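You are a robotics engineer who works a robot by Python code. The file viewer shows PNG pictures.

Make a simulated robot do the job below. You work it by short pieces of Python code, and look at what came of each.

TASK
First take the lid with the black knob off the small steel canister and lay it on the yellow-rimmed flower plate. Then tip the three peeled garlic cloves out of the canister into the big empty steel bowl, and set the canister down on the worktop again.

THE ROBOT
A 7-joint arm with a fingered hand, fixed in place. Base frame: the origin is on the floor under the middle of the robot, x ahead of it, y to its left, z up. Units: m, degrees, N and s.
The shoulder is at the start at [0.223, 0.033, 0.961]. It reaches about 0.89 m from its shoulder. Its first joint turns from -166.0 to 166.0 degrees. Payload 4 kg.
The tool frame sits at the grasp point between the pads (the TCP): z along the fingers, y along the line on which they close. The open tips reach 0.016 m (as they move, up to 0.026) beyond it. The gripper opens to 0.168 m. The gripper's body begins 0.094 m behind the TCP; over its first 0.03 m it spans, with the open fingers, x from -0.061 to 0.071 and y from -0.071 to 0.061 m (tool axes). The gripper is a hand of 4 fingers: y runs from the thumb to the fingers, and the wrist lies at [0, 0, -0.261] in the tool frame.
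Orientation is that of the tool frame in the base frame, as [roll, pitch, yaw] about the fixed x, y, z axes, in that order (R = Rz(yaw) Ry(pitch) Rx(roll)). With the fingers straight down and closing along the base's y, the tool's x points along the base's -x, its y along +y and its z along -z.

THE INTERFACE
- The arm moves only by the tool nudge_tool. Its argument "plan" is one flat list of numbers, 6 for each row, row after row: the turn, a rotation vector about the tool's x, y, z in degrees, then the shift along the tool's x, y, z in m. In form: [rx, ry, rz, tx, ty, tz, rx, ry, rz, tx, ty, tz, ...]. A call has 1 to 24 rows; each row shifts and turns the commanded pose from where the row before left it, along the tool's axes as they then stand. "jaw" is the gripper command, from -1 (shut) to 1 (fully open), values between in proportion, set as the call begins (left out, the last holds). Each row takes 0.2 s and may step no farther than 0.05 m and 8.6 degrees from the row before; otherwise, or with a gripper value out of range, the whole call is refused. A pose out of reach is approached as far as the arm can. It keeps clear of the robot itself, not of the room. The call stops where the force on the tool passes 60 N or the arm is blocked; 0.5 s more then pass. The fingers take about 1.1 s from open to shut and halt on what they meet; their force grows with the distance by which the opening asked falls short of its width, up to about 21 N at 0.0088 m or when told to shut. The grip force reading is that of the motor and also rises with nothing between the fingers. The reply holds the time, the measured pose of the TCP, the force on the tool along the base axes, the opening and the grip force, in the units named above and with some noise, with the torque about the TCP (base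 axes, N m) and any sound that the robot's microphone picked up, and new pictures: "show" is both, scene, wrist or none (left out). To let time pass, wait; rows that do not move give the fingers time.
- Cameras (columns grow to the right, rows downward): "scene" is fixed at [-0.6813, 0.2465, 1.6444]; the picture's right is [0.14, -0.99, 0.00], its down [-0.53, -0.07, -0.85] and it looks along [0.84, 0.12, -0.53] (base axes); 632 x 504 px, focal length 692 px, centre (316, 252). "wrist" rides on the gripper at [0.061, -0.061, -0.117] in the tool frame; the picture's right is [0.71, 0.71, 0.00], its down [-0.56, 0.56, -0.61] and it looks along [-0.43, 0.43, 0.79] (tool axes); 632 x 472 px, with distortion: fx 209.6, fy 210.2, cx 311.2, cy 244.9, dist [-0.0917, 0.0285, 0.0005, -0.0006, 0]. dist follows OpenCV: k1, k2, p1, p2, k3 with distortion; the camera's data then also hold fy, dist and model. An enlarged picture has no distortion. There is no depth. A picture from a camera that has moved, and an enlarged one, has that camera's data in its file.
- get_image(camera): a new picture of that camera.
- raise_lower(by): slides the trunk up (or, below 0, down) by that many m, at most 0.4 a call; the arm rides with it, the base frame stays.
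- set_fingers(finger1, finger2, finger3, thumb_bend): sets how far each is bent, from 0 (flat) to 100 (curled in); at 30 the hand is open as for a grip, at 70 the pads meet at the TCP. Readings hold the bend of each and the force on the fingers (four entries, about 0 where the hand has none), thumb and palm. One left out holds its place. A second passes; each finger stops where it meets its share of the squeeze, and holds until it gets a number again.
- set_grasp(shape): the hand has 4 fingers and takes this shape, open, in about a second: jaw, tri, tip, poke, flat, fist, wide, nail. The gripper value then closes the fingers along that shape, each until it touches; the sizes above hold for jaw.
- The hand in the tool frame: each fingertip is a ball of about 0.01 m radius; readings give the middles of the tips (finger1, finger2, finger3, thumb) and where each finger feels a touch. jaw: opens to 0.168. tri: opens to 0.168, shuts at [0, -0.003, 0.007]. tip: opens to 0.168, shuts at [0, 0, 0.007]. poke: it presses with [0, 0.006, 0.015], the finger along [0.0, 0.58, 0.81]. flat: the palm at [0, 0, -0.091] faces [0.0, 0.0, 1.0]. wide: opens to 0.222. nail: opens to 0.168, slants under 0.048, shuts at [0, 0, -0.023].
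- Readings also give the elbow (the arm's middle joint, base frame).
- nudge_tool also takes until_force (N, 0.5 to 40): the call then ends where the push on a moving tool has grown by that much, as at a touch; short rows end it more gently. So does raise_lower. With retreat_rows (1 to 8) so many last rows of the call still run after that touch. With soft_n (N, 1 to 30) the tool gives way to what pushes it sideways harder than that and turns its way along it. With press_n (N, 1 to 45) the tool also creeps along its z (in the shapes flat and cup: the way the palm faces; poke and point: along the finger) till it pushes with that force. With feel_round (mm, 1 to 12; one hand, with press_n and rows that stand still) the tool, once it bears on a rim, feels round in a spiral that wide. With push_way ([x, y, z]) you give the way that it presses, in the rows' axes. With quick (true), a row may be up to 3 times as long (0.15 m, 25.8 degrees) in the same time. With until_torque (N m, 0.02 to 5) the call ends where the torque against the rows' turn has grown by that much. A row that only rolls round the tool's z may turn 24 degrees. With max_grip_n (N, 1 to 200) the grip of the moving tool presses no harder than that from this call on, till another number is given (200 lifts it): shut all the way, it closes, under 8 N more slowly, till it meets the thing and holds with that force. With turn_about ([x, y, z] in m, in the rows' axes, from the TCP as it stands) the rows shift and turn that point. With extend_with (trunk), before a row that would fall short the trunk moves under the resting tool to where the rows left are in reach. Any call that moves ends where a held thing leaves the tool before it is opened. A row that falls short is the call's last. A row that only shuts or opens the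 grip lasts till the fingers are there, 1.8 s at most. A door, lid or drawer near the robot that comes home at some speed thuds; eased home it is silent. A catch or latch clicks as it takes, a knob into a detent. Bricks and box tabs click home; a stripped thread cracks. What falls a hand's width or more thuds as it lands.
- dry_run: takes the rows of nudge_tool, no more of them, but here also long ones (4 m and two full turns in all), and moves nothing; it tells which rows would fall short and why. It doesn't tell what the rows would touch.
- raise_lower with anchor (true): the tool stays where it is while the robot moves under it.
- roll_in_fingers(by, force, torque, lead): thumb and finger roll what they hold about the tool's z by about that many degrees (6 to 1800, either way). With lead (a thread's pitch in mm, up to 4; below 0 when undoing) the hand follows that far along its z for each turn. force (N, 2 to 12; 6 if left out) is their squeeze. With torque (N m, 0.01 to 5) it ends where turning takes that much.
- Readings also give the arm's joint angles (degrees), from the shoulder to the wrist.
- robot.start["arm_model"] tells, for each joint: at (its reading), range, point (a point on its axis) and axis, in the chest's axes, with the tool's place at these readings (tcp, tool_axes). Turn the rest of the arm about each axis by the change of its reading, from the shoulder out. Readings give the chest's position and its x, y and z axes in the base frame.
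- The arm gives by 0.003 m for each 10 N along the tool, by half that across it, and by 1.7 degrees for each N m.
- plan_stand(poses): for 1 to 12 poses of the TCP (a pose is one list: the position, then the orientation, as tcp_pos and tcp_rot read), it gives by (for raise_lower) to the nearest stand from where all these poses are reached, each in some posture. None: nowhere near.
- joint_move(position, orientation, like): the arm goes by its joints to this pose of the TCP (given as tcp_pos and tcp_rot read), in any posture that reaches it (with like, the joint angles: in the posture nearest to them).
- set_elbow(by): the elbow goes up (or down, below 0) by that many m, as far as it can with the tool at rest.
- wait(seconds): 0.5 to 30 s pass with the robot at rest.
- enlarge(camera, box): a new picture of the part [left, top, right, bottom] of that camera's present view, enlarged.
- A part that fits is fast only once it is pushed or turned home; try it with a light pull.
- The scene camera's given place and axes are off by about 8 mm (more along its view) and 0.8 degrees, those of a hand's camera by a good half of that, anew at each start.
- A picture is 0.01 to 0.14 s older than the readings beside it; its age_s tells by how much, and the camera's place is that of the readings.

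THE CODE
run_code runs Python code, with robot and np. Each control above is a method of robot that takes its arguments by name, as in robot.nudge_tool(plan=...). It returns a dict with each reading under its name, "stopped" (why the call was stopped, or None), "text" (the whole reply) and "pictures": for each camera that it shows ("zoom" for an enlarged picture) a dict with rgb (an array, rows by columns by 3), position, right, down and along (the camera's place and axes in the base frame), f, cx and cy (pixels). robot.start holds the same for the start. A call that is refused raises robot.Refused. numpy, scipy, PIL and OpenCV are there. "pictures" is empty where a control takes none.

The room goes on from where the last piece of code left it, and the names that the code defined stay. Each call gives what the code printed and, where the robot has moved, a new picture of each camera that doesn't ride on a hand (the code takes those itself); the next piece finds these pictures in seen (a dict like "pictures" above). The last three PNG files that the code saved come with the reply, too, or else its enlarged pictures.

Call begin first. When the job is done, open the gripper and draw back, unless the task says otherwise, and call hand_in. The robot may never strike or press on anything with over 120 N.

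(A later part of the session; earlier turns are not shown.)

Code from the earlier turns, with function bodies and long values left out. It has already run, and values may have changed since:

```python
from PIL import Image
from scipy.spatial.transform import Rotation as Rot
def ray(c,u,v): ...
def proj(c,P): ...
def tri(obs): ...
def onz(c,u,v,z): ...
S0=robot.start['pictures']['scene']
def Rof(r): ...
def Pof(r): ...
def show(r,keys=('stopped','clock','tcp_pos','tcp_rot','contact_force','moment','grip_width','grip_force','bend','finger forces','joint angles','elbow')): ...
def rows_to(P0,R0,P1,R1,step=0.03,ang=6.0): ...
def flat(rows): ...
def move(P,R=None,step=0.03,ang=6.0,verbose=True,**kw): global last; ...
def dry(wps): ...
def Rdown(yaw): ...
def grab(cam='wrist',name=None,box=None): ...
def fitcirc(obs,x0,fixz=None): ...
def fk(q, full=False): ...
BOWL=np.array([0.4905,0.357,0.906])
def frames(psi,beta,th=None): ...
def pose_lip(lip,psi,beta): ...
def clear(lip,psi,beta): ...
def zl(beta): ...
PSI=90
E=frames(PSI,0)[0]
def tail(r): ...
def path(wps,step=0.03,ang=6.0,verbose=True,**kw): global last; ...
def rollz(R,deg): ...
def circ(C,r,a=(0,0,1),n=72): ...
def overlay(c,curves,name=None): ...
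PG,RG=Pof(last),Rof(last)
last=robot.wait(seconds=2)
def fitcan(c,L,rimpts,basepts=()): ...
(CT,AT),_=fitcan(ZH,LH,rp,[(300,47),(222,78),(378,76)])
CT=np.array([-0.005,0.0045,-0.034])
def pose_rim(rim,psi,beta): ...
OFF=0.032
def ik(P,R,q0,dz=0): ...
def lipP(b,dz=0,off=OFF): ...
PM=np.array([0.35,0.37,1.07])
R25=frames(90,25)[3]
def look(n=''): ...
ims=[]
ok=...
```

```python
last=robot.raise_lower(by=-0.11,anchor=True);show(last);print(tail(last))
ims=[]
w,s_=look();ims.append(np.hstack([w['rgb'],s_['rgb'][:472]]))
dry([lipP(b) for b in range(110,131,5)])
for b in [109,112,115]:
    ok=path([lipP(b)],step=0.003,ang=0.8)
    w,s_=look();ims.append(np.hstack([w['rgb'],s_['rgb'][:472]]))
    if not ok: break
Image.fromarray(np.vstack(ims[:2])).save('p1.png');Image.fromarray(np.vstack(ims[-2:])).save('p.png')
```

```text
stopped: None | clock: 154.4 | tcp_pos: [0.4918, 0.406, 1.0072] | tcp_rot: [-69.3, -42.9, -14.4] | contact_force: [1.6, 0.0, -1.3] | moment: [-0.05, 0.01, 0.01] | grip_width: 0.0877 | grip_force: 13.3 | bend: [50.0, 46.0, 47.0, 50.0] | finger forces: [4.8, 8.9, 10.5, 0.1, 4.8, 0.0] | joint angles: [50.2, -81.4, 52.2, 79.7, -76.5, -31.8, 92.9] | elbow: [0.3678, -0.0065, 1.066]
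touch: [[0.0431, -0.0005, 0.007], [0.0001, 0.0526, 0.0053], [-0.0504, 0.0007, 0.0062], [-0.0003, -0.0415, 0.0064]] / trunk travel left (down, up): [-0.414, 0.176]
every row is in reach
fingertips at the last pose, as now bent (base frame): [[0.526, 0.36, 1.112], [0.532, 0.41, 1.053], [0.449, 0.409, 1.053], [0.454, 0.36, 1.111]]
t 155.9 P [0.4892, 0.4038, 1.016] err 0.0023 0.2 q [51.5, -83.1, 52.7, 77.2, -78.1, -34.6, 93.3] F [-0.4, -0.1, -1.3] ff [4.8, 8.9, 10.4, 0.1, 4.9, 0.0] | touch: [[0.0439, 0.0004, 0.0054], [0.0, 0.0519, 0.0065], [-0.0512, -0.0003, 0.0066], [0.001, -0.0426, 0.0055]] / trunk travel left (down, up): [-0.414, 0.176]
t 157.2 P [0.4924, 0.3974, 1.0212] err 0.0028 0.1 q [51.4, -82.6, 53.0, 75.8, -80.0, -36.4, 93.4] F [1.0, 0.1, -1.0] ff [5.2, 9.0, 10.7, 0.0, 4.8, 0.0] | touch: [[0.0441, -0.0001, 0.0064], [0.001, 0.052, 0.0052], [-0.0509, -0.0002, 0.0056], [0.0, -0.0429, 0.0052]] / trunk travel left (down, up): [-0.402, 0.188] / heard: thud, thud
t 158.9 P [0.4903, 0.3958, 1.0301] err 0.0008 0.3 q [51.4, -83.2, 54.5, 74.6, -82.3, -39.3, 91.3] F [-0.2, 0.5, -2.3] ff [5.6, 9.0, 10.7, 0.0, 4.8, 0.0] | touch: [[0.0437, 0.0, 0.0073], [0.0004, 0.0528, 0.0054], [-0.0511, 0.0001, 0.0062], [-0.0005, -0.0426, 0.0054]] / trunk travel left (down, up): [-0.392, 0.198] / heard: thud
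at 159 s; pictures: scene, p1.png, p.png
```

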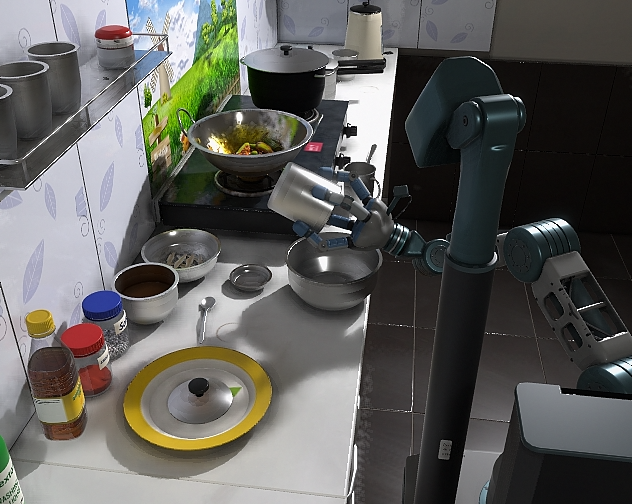

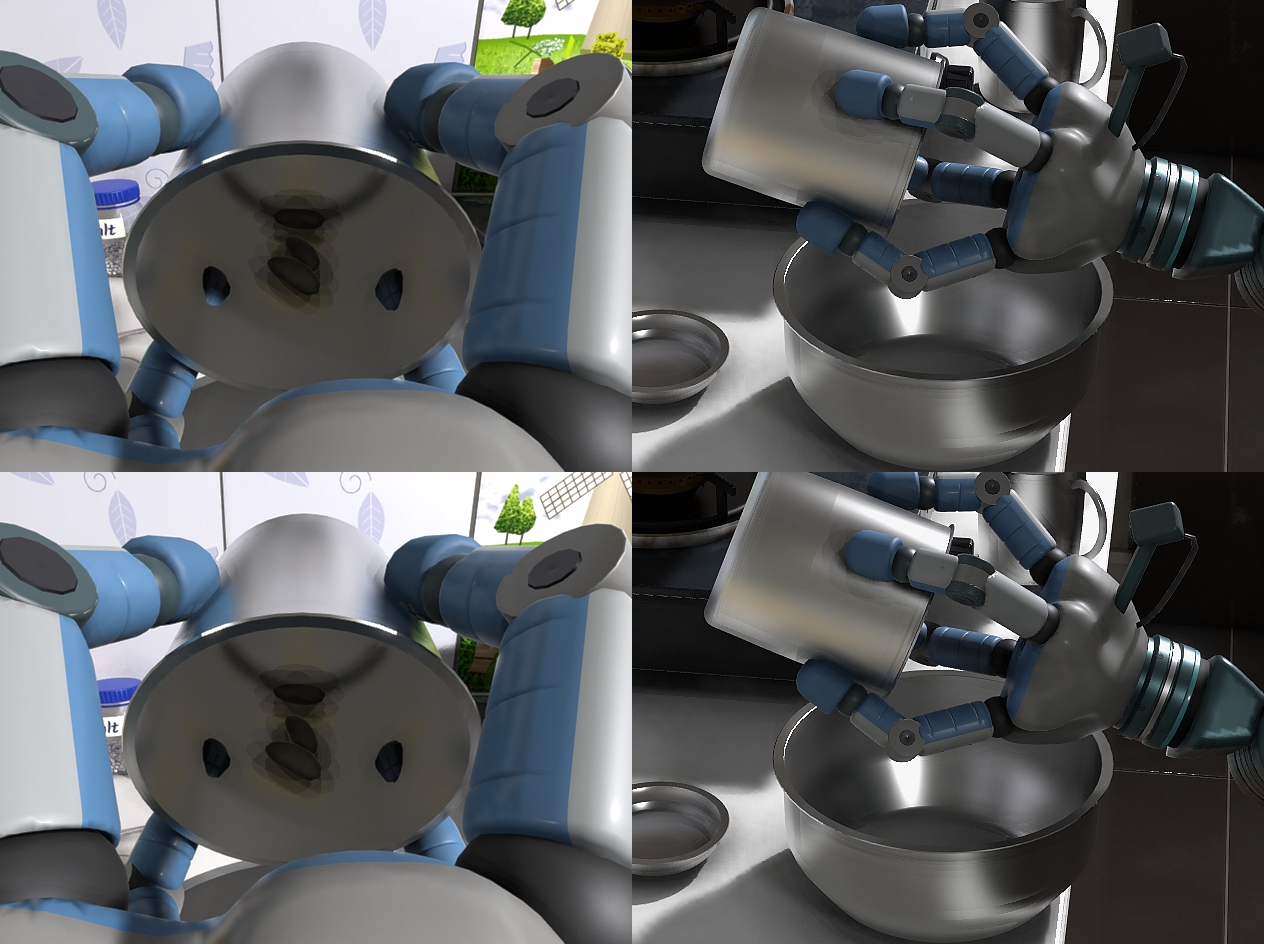

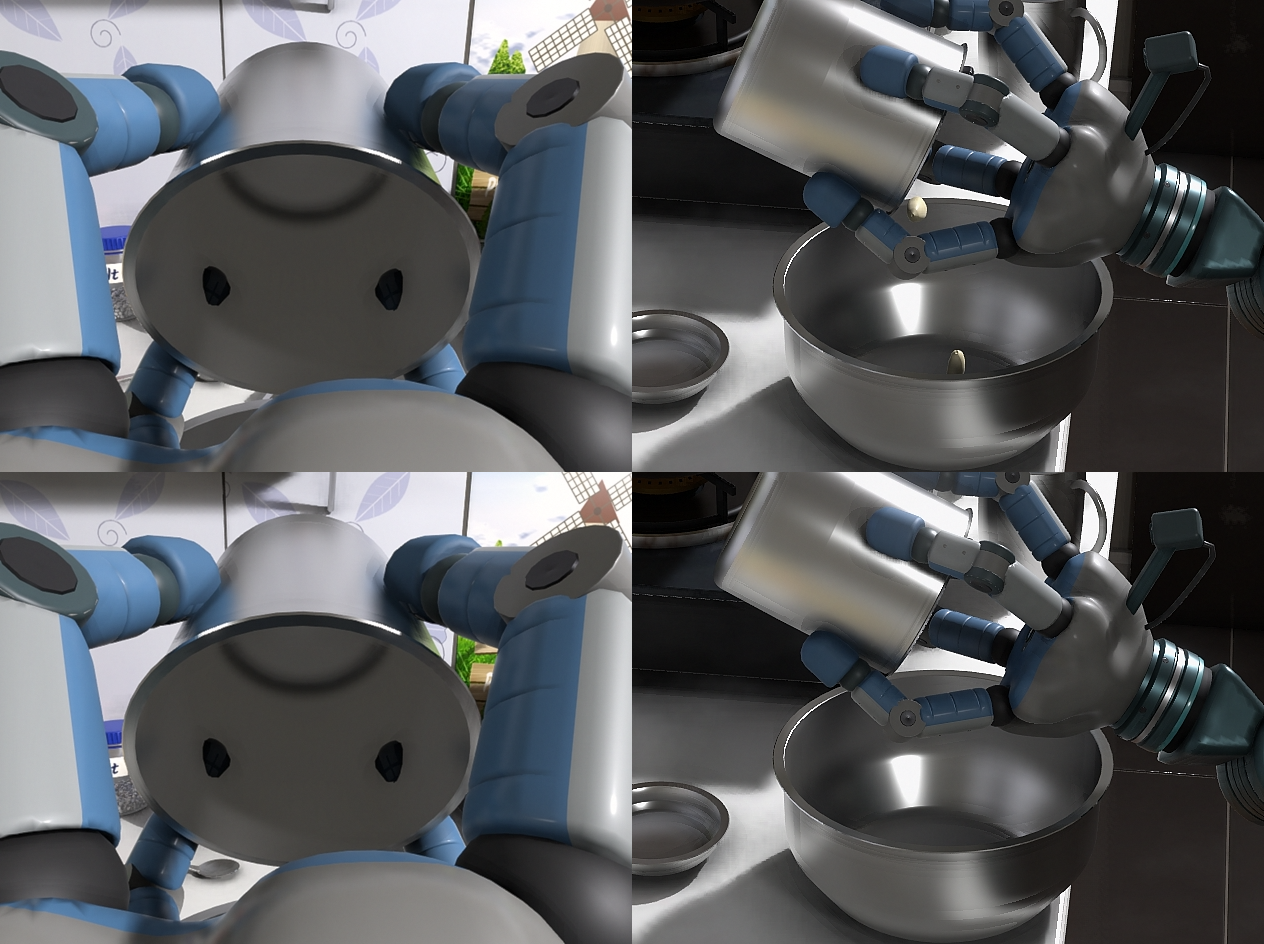

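```python
ok=path([lipP(110,0.04),lipP(85,0.07)],step=0.015,ang=4)
if ok:
    last=robot.raise_lower(by=0.125,anchor=True);show(last);print(tail(last))
ok=ok and path([lipP(62,0.05)],step=0.015,ang=4)
ok=ok and path([(PM+[0.03,0.02,0],frames(90,55)[3]),(PM,R25)],step=0.02,ang=5)
ok=ok and path([(PM,rollz(RG,90)),(PM,RG)],ang=7.6)
RU=frames(-90,0)[3]
if ok: dry([(np.array([0.27,0.365,1.0]),RG),(np.array([0.25,0.365,0.97]),RU),(np.array([0.245,0.365,0.89]),RU)])
grab('wrist','w.png')
```

```text
t 161.2 P [0.4899, 0.4266, 1.065] err 0.0022 0.2 q [41.1, -74.5, 27.8, 78.3, -56.5, -3.9, 121.4] F [-0.2, -0.3, -2.0] ff [5.0, 8.1, 10.4, 0.0, 4.7, 0.0] | touch: [[0.0444, -0.0001, 0.0066], [0.0004, 0.0521, 0.0062], [-0.0508, 0.0001, 0.0062], [-0.0005, -0.0432, 0.0061]] / trunk travel left (down, up): [-0.4, 0.19]
stopped: None | clock: 163.8 | tcp_pos: [0.4898, 0.4276, 1.065] | tcp_rot: [-97.1, -45.0, 5.1] | contact_force: [-0.1, -0.2, -0.3] | moment: [-0.05, -0.03, -0.01] | grip_width: 0.0877 | grip_force: 12.7 | bend: [50.0, 46.0, 47.0, 50.0] | finger forces: [5.7, 8.6, 10.5, 0.1, 4.9, 0.0] | joint angles: [46.1, -79.7, 40.6, 85.6, -59.2, -14.8, 104.1] | elbow: [0.3379, -0.0134, 1.2084]
touch: [[0.0442, 0.0004, 0.0062], [0.0006, 0.0522, 0.0063], [-0.0516, -0.0001, 0.0055], [0.0, -0.0439, 0.0059]] / trunk travel left (down, up): [-0.517, 0.073]
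t 165.5 P [0.4914, 0.4448, 1.0655] err 0.0019 0.1 q [34.2, -73.4, 29.7, 79.2, -45.1, 15.3, 120.1] F [0.1, 0.5, -1.6] ff [5.7, 8.3, 10.6, 0.0, 4.9, 0.0] | touch: [[0.0437, 0.0001, 0.0059], [-0.0001, 0.0511, 0.0063], [-0.0504, 0.0004, 0.0063], [0.0007, -0.043, 0.0066]] / trunk travel left (down, up): [-0.517, 0.073]
t 168.6 P [0.3488, 0.3707, 1.0708] err 0.0016 0.3 q [24.9, -87.4, 8.6, 84.2, -24.2, 62.4, 131.6] F [0.6, -0.4, -1.2] ff [5.7, 7.9, 10.1, 0.0, 4.9, 0.0] | touch: [[0.0443, -0.0002, 0.0054], [-0.0004, 0.0515, 0.0067], [-0.0504, -0.0003, 0.0069], [-0.0003, -0.0432, 0.0062]] / trunk travel left (down, up): [-0.517, 0.073]
t 173.9 P [0.352, 0.3696, 1.0702] err 0.0020 0.1 q [40.2, -100.5, 21.2, 66.6, -32.1, 67.4, -42.6] F [-0.6, 0.1, -1.2] ff [6.0, 7.4, 10.1, 0.0, 4.9, 0.0] | touch: [[0.0439, 0.0002, 0.006], [0.0, 0.0518, 0.0058], [-0.0518, 0.0002, 0.006], [0.0002, -0.0429, 0.0059]] / trunk travel left (down, up): [-0.517, 0.073]
every row is in reach
fingertips at the last pose, as now bent (base frame): [[0.207, 0.328, 0.884], [0.202, 0.407, 0.884], [0.284, 0.406, 0.884], [0.279, 0.33, 0.884]]
at 174 s; pictures: scene, w.png
```

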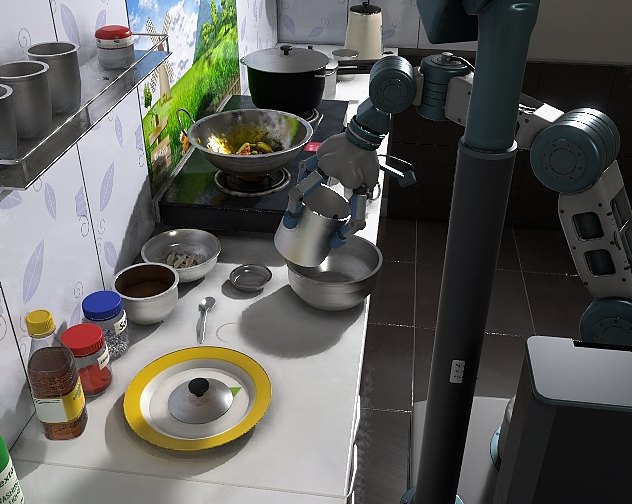

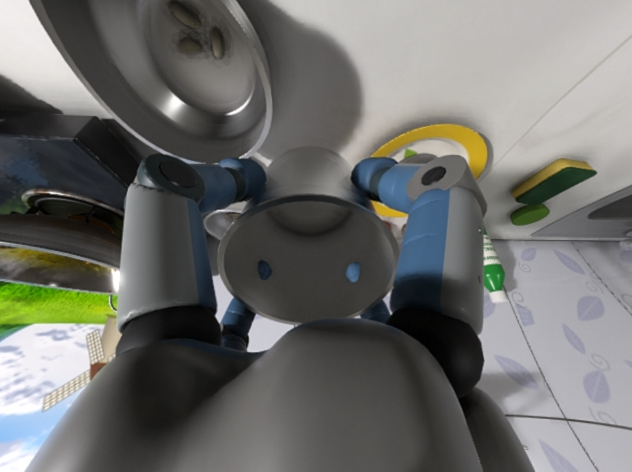

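```python
T=np.array([0.243,0.365,0.932])
PT=T-RU@CT;print(PT)
ok=path([(np.array([PT[0],PT[1],1.0]),RG)],step=0.02)
ok=ok and path([(PT+[0,0,0.05],RU)],step=0.012,ang=4)
ok=ok and path([(PT+[0,0,0.018],RU)],step=0.006,until_force=3)
ZH2=grab('wrist',None,[200,130,430,340]);LH2=dict(last)
cur=[circ(Pof(last)+Rof(last)@np.array([-0.006,0.0019,-0.0345]),0.0517,Rof(last)@AT),circ(Pof(last)+Rof(last)@(np.array([-0.006,0.0019,-0.0345])-0.102*AT),0.048,Rof(last)@AT)]
overlay(ZH2,cur,'w.png');grab('scene','z.png',[240,260,400,410])
```

```text
[0.2426 0.3583 0.898 ]
t 175.8 P [0.2425, 0.3584, 0.9994] err 0.0006 0.2 q [46.5, -124.5, 12.5, 93.8, -7.8, 49.5, -50.4] F [-1.0, 0.2, -0.7] ff [6.2, 7.4, 10.1, 0.0, 5.1, 0.0] | touch: [[0.0444, 0.0, 0.0058], [-0.0006, 0.0519, 0.0055], [-0.0513, -0.0002, 0.0052], [0.0005, -0.0436, 0.0061]] / trunk travel left (down, up): [-0.517, 0.073]
t 177.7 P [0.2406, 0.359, 0.9489] err 0.0023 0.3 q [24.9, -110.6, 25.1, 81.2, -0.7, 73.5, -48.8] F [-0.1, 0.4, -1.8] ff [6.1, 7.4, 10.1, 0.0, 5.0, 0.0] | touch: [[0.0441, 0.0002, 0.0061], [-0.0004, 0.0522, 0.0057], [-0.0517, -0.0003, 0.0062], [-0.0001, -0.0429, 0.0066]] / trunk travel left (down, up): [-0.517, 0.073]
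t 179.5 P [0.2435, 0.3582, 0.9172] err 0.0015 0.2 q [26.1, -111.7, 27.3, 84.6, 0.3, 67.9, -49.6] F [0.4, -0.2, -1.5] ff [6.2, 7.3, 10.2, 0.0, 5.4, 0.0] | touch: [[0.0438, 0.0004, 0.006], [-0.0002, 0.0515, 0.006], [-0.0513, 0.0, 0.0052], [-0.0002, -0.0429, 0.0056]] / trunk travel left (down, up): [-0.517, 0.073]
at 180 s; pictures: scene, w.png, z.png
```

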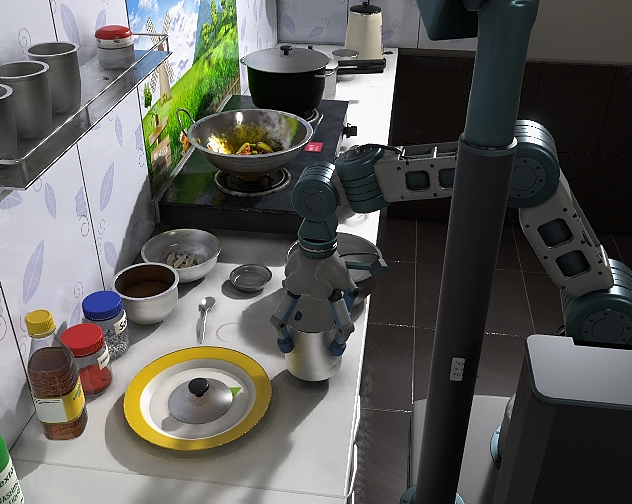

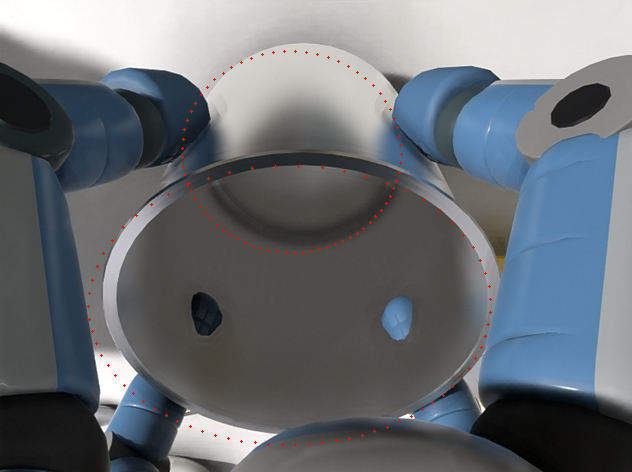

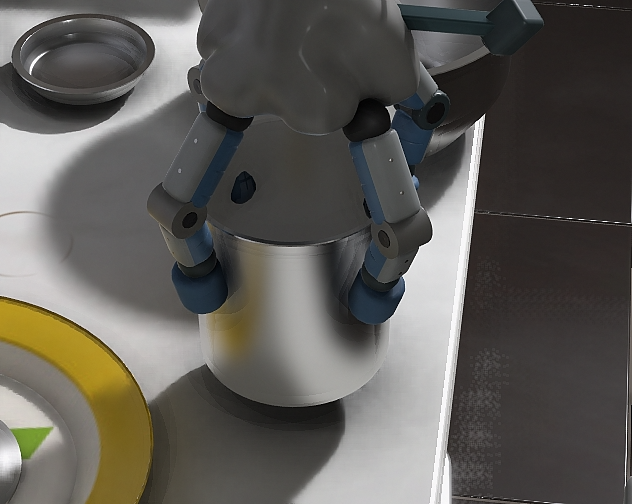

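```python
last=robot.nudge_tool(plan=[0,0,0,0,0,0.0015]*20,until_force=3);show(last);print(tail(last))
last=robot.wait(seconds=1);print(last['text'])
grab('scene','z.png',[240,260,400,410])
```

```text
stopped: stopped in row 16: the force on the tool changed by as much as was asked; the commanded pose now lies on the row's line, as far along as the tool got | clock: 183.2 | tcp_pos: [0.2443, 0.3589, 0.8966] | tcp_rot: [179.8, 0.3, -135.1] | contact_force: [0.0, 0.1, -0.2] | moment: [0.02, -0.01, -0.01] | grip_width: 0.0878 | grip_force: 13.4 | bend: [50.0, 46.0, 47.0, 50.0] | finger forces: [6.8, 7.5, 9.6, 0.0, 5.6, 0.0] | joint angles: [26.6, -111.8, 28.7, 86.3, 0.1, 64.6, -49.7] | elbow: [0.2209, 0.0839, 1.2464]
touch: [[0.0446, -0.0001, 0.0063], [-0.0001, 0.051, 0.0062], [-0.0505, 0.0002, 0.0061], [0.0001, -0.0432, 0.0049]] / trunk travel left (down, up): [-0.518, 0.072] / stopped in row 16: the force on the tool changed by as much as was asked; the commanded pose now lies on the row's line, as far along as the tool got
clock: 184.2
tcp_pos: [0.2443, 0.359, 0.8967]
tcp_rot: [-179.8, 0.1, -135.2]
contact_force: [0.5, -0.2, 1.1]
mean force: [-0.11, 0.05, -0.05]
moment: [0.12, 0.04, 0.02]
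grip_width: 0.0878
grip_force: 12.8
shape: jaw
bend: [50.0, 46.0, 47.0, 50.0]
finger forces: [6.7, 7.4, 9.8, 0.0, 5.5, 0.1]
fingertips: [[0.0519, -0.0003, 0.0059], [-0.0001, 0.0599, 0.006], [-0.0569, 0.0004, 0.0061], [0.0006, -0.0498, 0.0053]]
touch: [[0.044, 0.0006, 0.006], [-0.0001, 0.0517, 0.0064], [-0.0511, 0.0002, 0.0055], [0.0004, -0.0428, 0.0058]]
joint angles: [26.2, -111.6, 28.9, 86.0, 0.2, 65.1, -49.7]
elbow: [0.2254, 0.0834, 1.248]
trunk travel left (down, up): [-0.518, 0.072]
chest position: [-0.0002, 0.0009, 1.0344]
chest axes: [[1.0, 0.0, 0.0], [0.0, 1.0, -0.0001], [0.0, 0.0001, 1.0]]
at 184 s; pictures: scene, z.png
```

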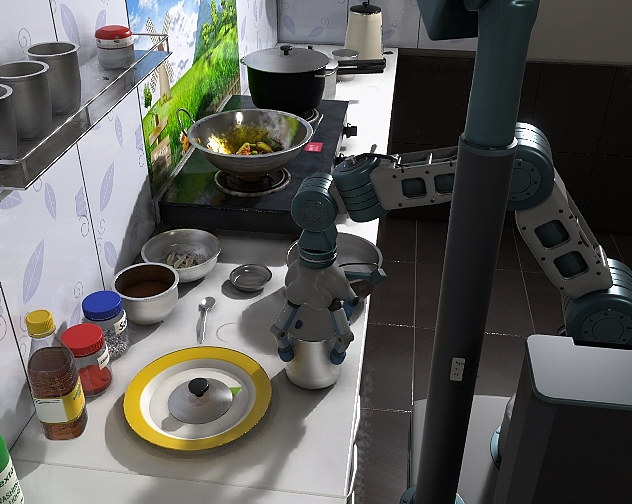

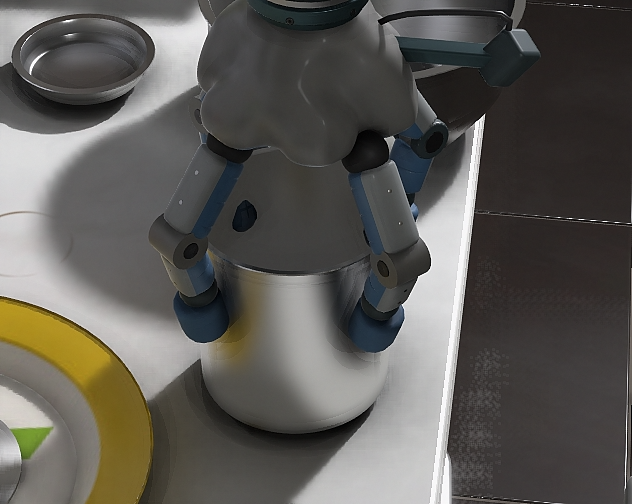

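```python
P0=Pof(last)
last=robot.nudge_tool(plan=[0]*6,jaw=0.55)
last=robot.nudge_tool(plan=[0]*6,jaw=0.95)
last=robot.wait(seconds=1);show(last)
ok=path([(P0+[0,0,0.07],RU)],step=0.008,until_force=5)
R12=Rot.from_euler('x',14,degrees=True).as_matrix()@RU
ok=ok and path([(P0+[0,0,0.13],R12),(np.array([0.44,0.39,1.07]),R12)],step=0.02,ang=3,jaw=1)
last=robot.wait(seconds=1)
c=grab('wrist','w.png');uv=proj(c,[0.49,0.357,0.85])[0]
grab('wrist','z.png',[max(0,uv[0]-100),max(0,uv[1]-90),uv[0]+100,uv[1]+90])
```

```text
stopped: None | clock: 187.3 | tcp_pos: [0.2443, 0.359, 0.8966] | tcp_rot: [-179.8, 0.1, -135.2] | contact_force: [0.0, -1.2, 0.5] | moment: [-0.01, 0.02, 0.0] | grip_width: 0.164 | grip_force: 0.0 | bend: [31.0, 31.0, 31.0, 31.0] | finger forces: [0.1, 0.1, 0.0, 0.0, 0.1, 0.0] | joint angles: [26.2, -111.6, 28.9, 86.0, 0.2, 65.1, -49.7] | elbow: [0.2224, 0.0848, 1.246]
t 190.5 P [0.2432, 0.3582, 0.9661] err 0.0015 0.3 q [22.1, -108.1, 22.9, 81.1, 0.4, 76.1, -49.2] F [-1.1, -0.3, -1.0] ff [0.0, 0.0, 0.1, 0.0, 0.1, 0.1] | trunk travel left (down, up): [-0.518, 0.072]
t 194.2 P [0.442, 0.3898, 1.0696] err 0.0020 0.5 q [-11.6, -30.9, 18.5, 67.9, -62.2, 77.8, -30.2] F [0.0, 0.3, -0.9] ff [0.0, 0.1, 0.0, 0.1, 0.0, 0.1] | trunk travel left (down, up): [-0.518, 0.072]
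at 195 s; pictures: scene, w.png, z.png
```

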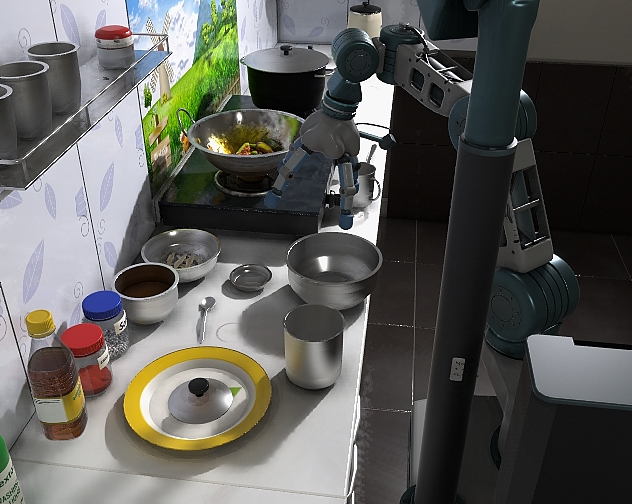

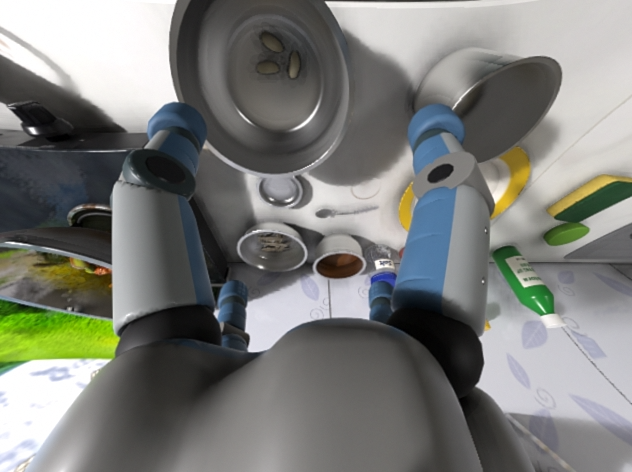

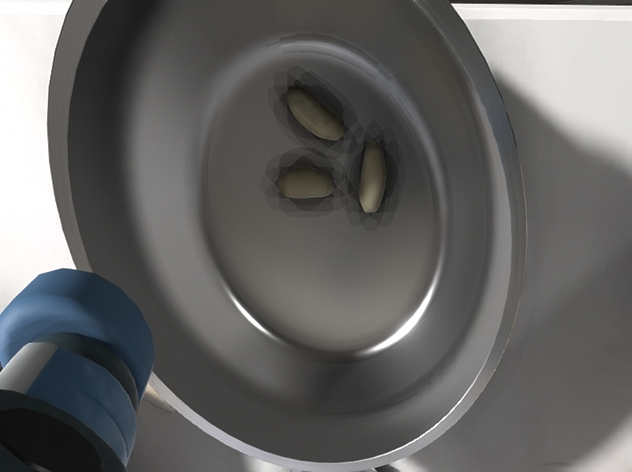

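```python
ok=path([(np.array([0.47,0.17,1.13]),R12)],step=0.025)
last=robot.wait(seconds=1)
s1=grab('scene')
Image.fromarray(np.hstack([S0['rgb'],s1['rgb']])).save('f.png')
grab('scene','z.png',[100,210,400,460])
```

```text
t 196.4 P [0.4473, 0.329, 1.0878] err 0.1661 0.3 q [-17.1, -12.6, 12.3, 72.0, -83.4, 77.7, -21.4] F [0.4, 0.3, 0.5] ff [0.0, 0.0, 0.0, 0.0, 0.0, 0.0] | out of reach, approached as far as the arm can: row 3 (row 3: joint 5 at its end (1 is at the shoulder); short by 0.006 m and 0.0 degrees) / trunk travel left (down, up): [-0.518, 0.072]
at 197 s; pictures: scene, f.png, z.png
```

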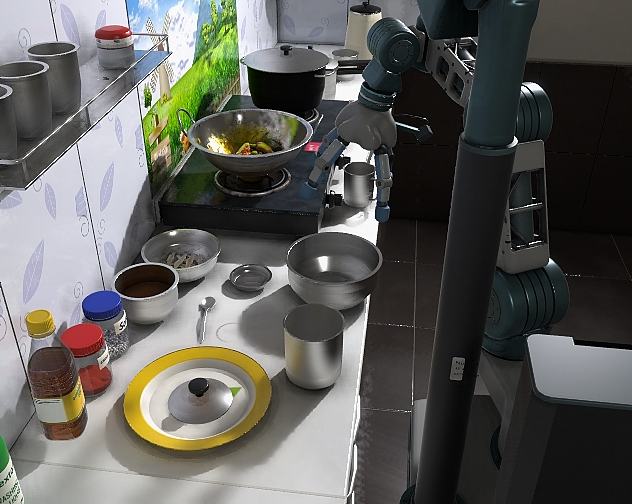

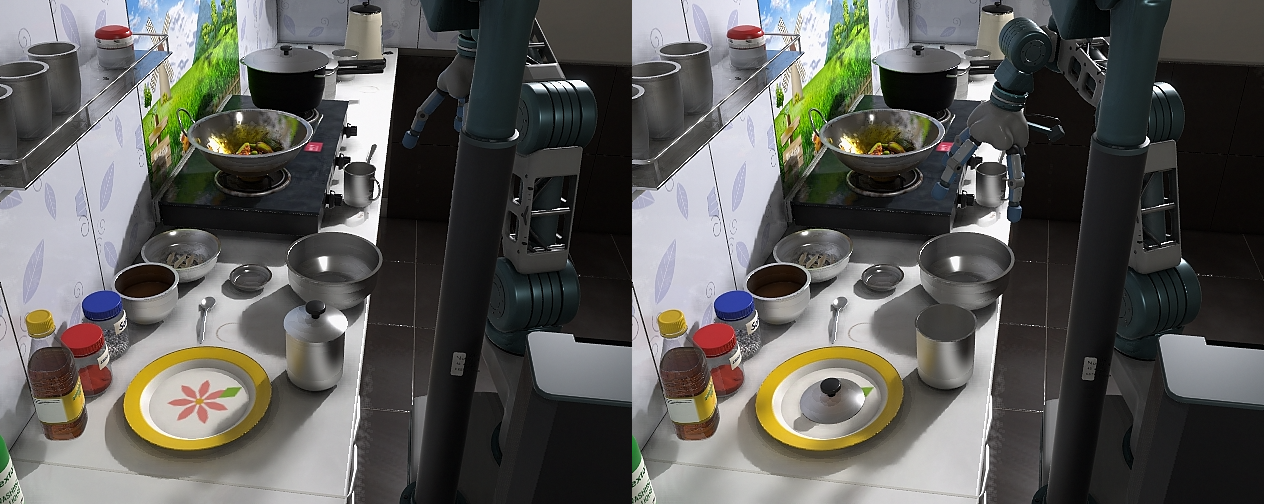

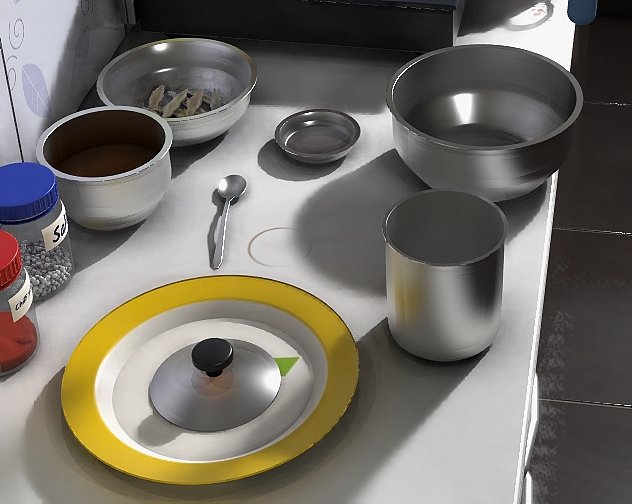

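```python
wps=[(np.array([0.447,0.32,1.12]),RU),(np.array([0.50,0.15,1.15]),RU)]
r=dry(wps)
if 'every row' in r['text']: path(wps,step=0.025,ang=3)
print(last['grip_width'])
```

```text
would fall short: row 1, 2 (row 1: joint 5 at its end (1 is at the shoulder); short by 0.034 m and 14.0 degrees; another posture of the arm reaches the last pose; with extend_with the robot looks for a place from which the rows are in reach)
fingertips at the last pose, as now bent (base frame): [[0.435, 0.085, 1.14], [0.435, 0.217, 1.141], [0.567, 0.217, 1.141], [0.566, 0.085, 1.141]]
0.1674
at 197 s; pictures: scene
```

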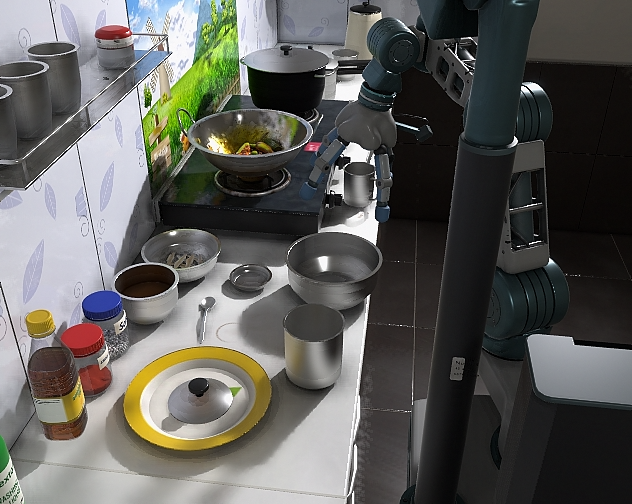

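```python
q0=np.array(last['joint angles']);q1=q0+np.array([30,0,0,0,45,0,0.])
wps=[]
for t in np.linspace(0,1,7)[1:]:
    p,r_=fk(q0+(q1-q0)*t);wps.append((p+np.array(last['chest position']),r_))
print([w[0] for w in wps])
r=dry(wps)
if 'every row' in r['text']: path(wps,step=0.025,ang=5)
print(last['grip_width'])
```

```text
[array([0.4908, 0.2994, 1.0891]), array([0.5322, 0.2612, 1.0907]), array([0.5698, 0.2159, 1.0922]), array([0.6022, 0.164 , 1.0935]), array([0.6282, 0.1062, 1.0948]), array([0.6466, 0.0435, 1.0959])]
every row is in reach
fingertips at the last pose, as now bent (base frame): [[0.571, 0.093, 1.072], [0.693, 0.125, 1.11], [0.729, -0.002, 1.102], [0.606, -0.033, 1.064]]
t 201.6 P [0.6475, 0.0448, 1.0927] err 0.0035 0.2 q [1.0, 5.5, 12.0, 72.9, -45.5, 76.9, -20.4] F [-0.3, -0.7, 0.2] ff [0.0, 0.0, 0.0, 0.0, 0.0, 0.0] | trunk travel left (down, up): [-0.518, 0.072]
0.1674
at 202 s; pictures: scene
```

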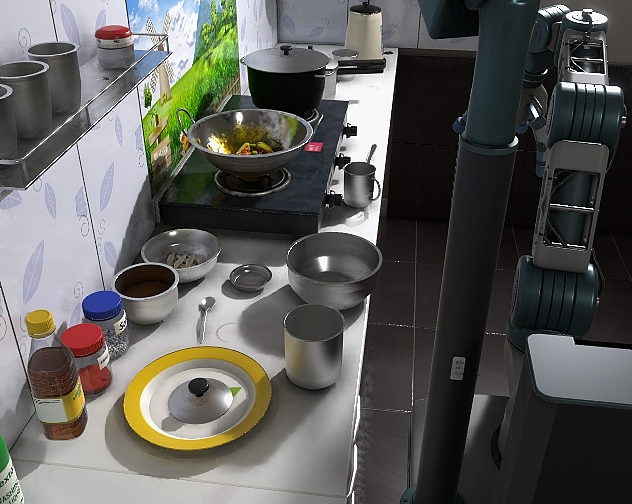

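Request:
hand_in()

```text
Handed in.
```

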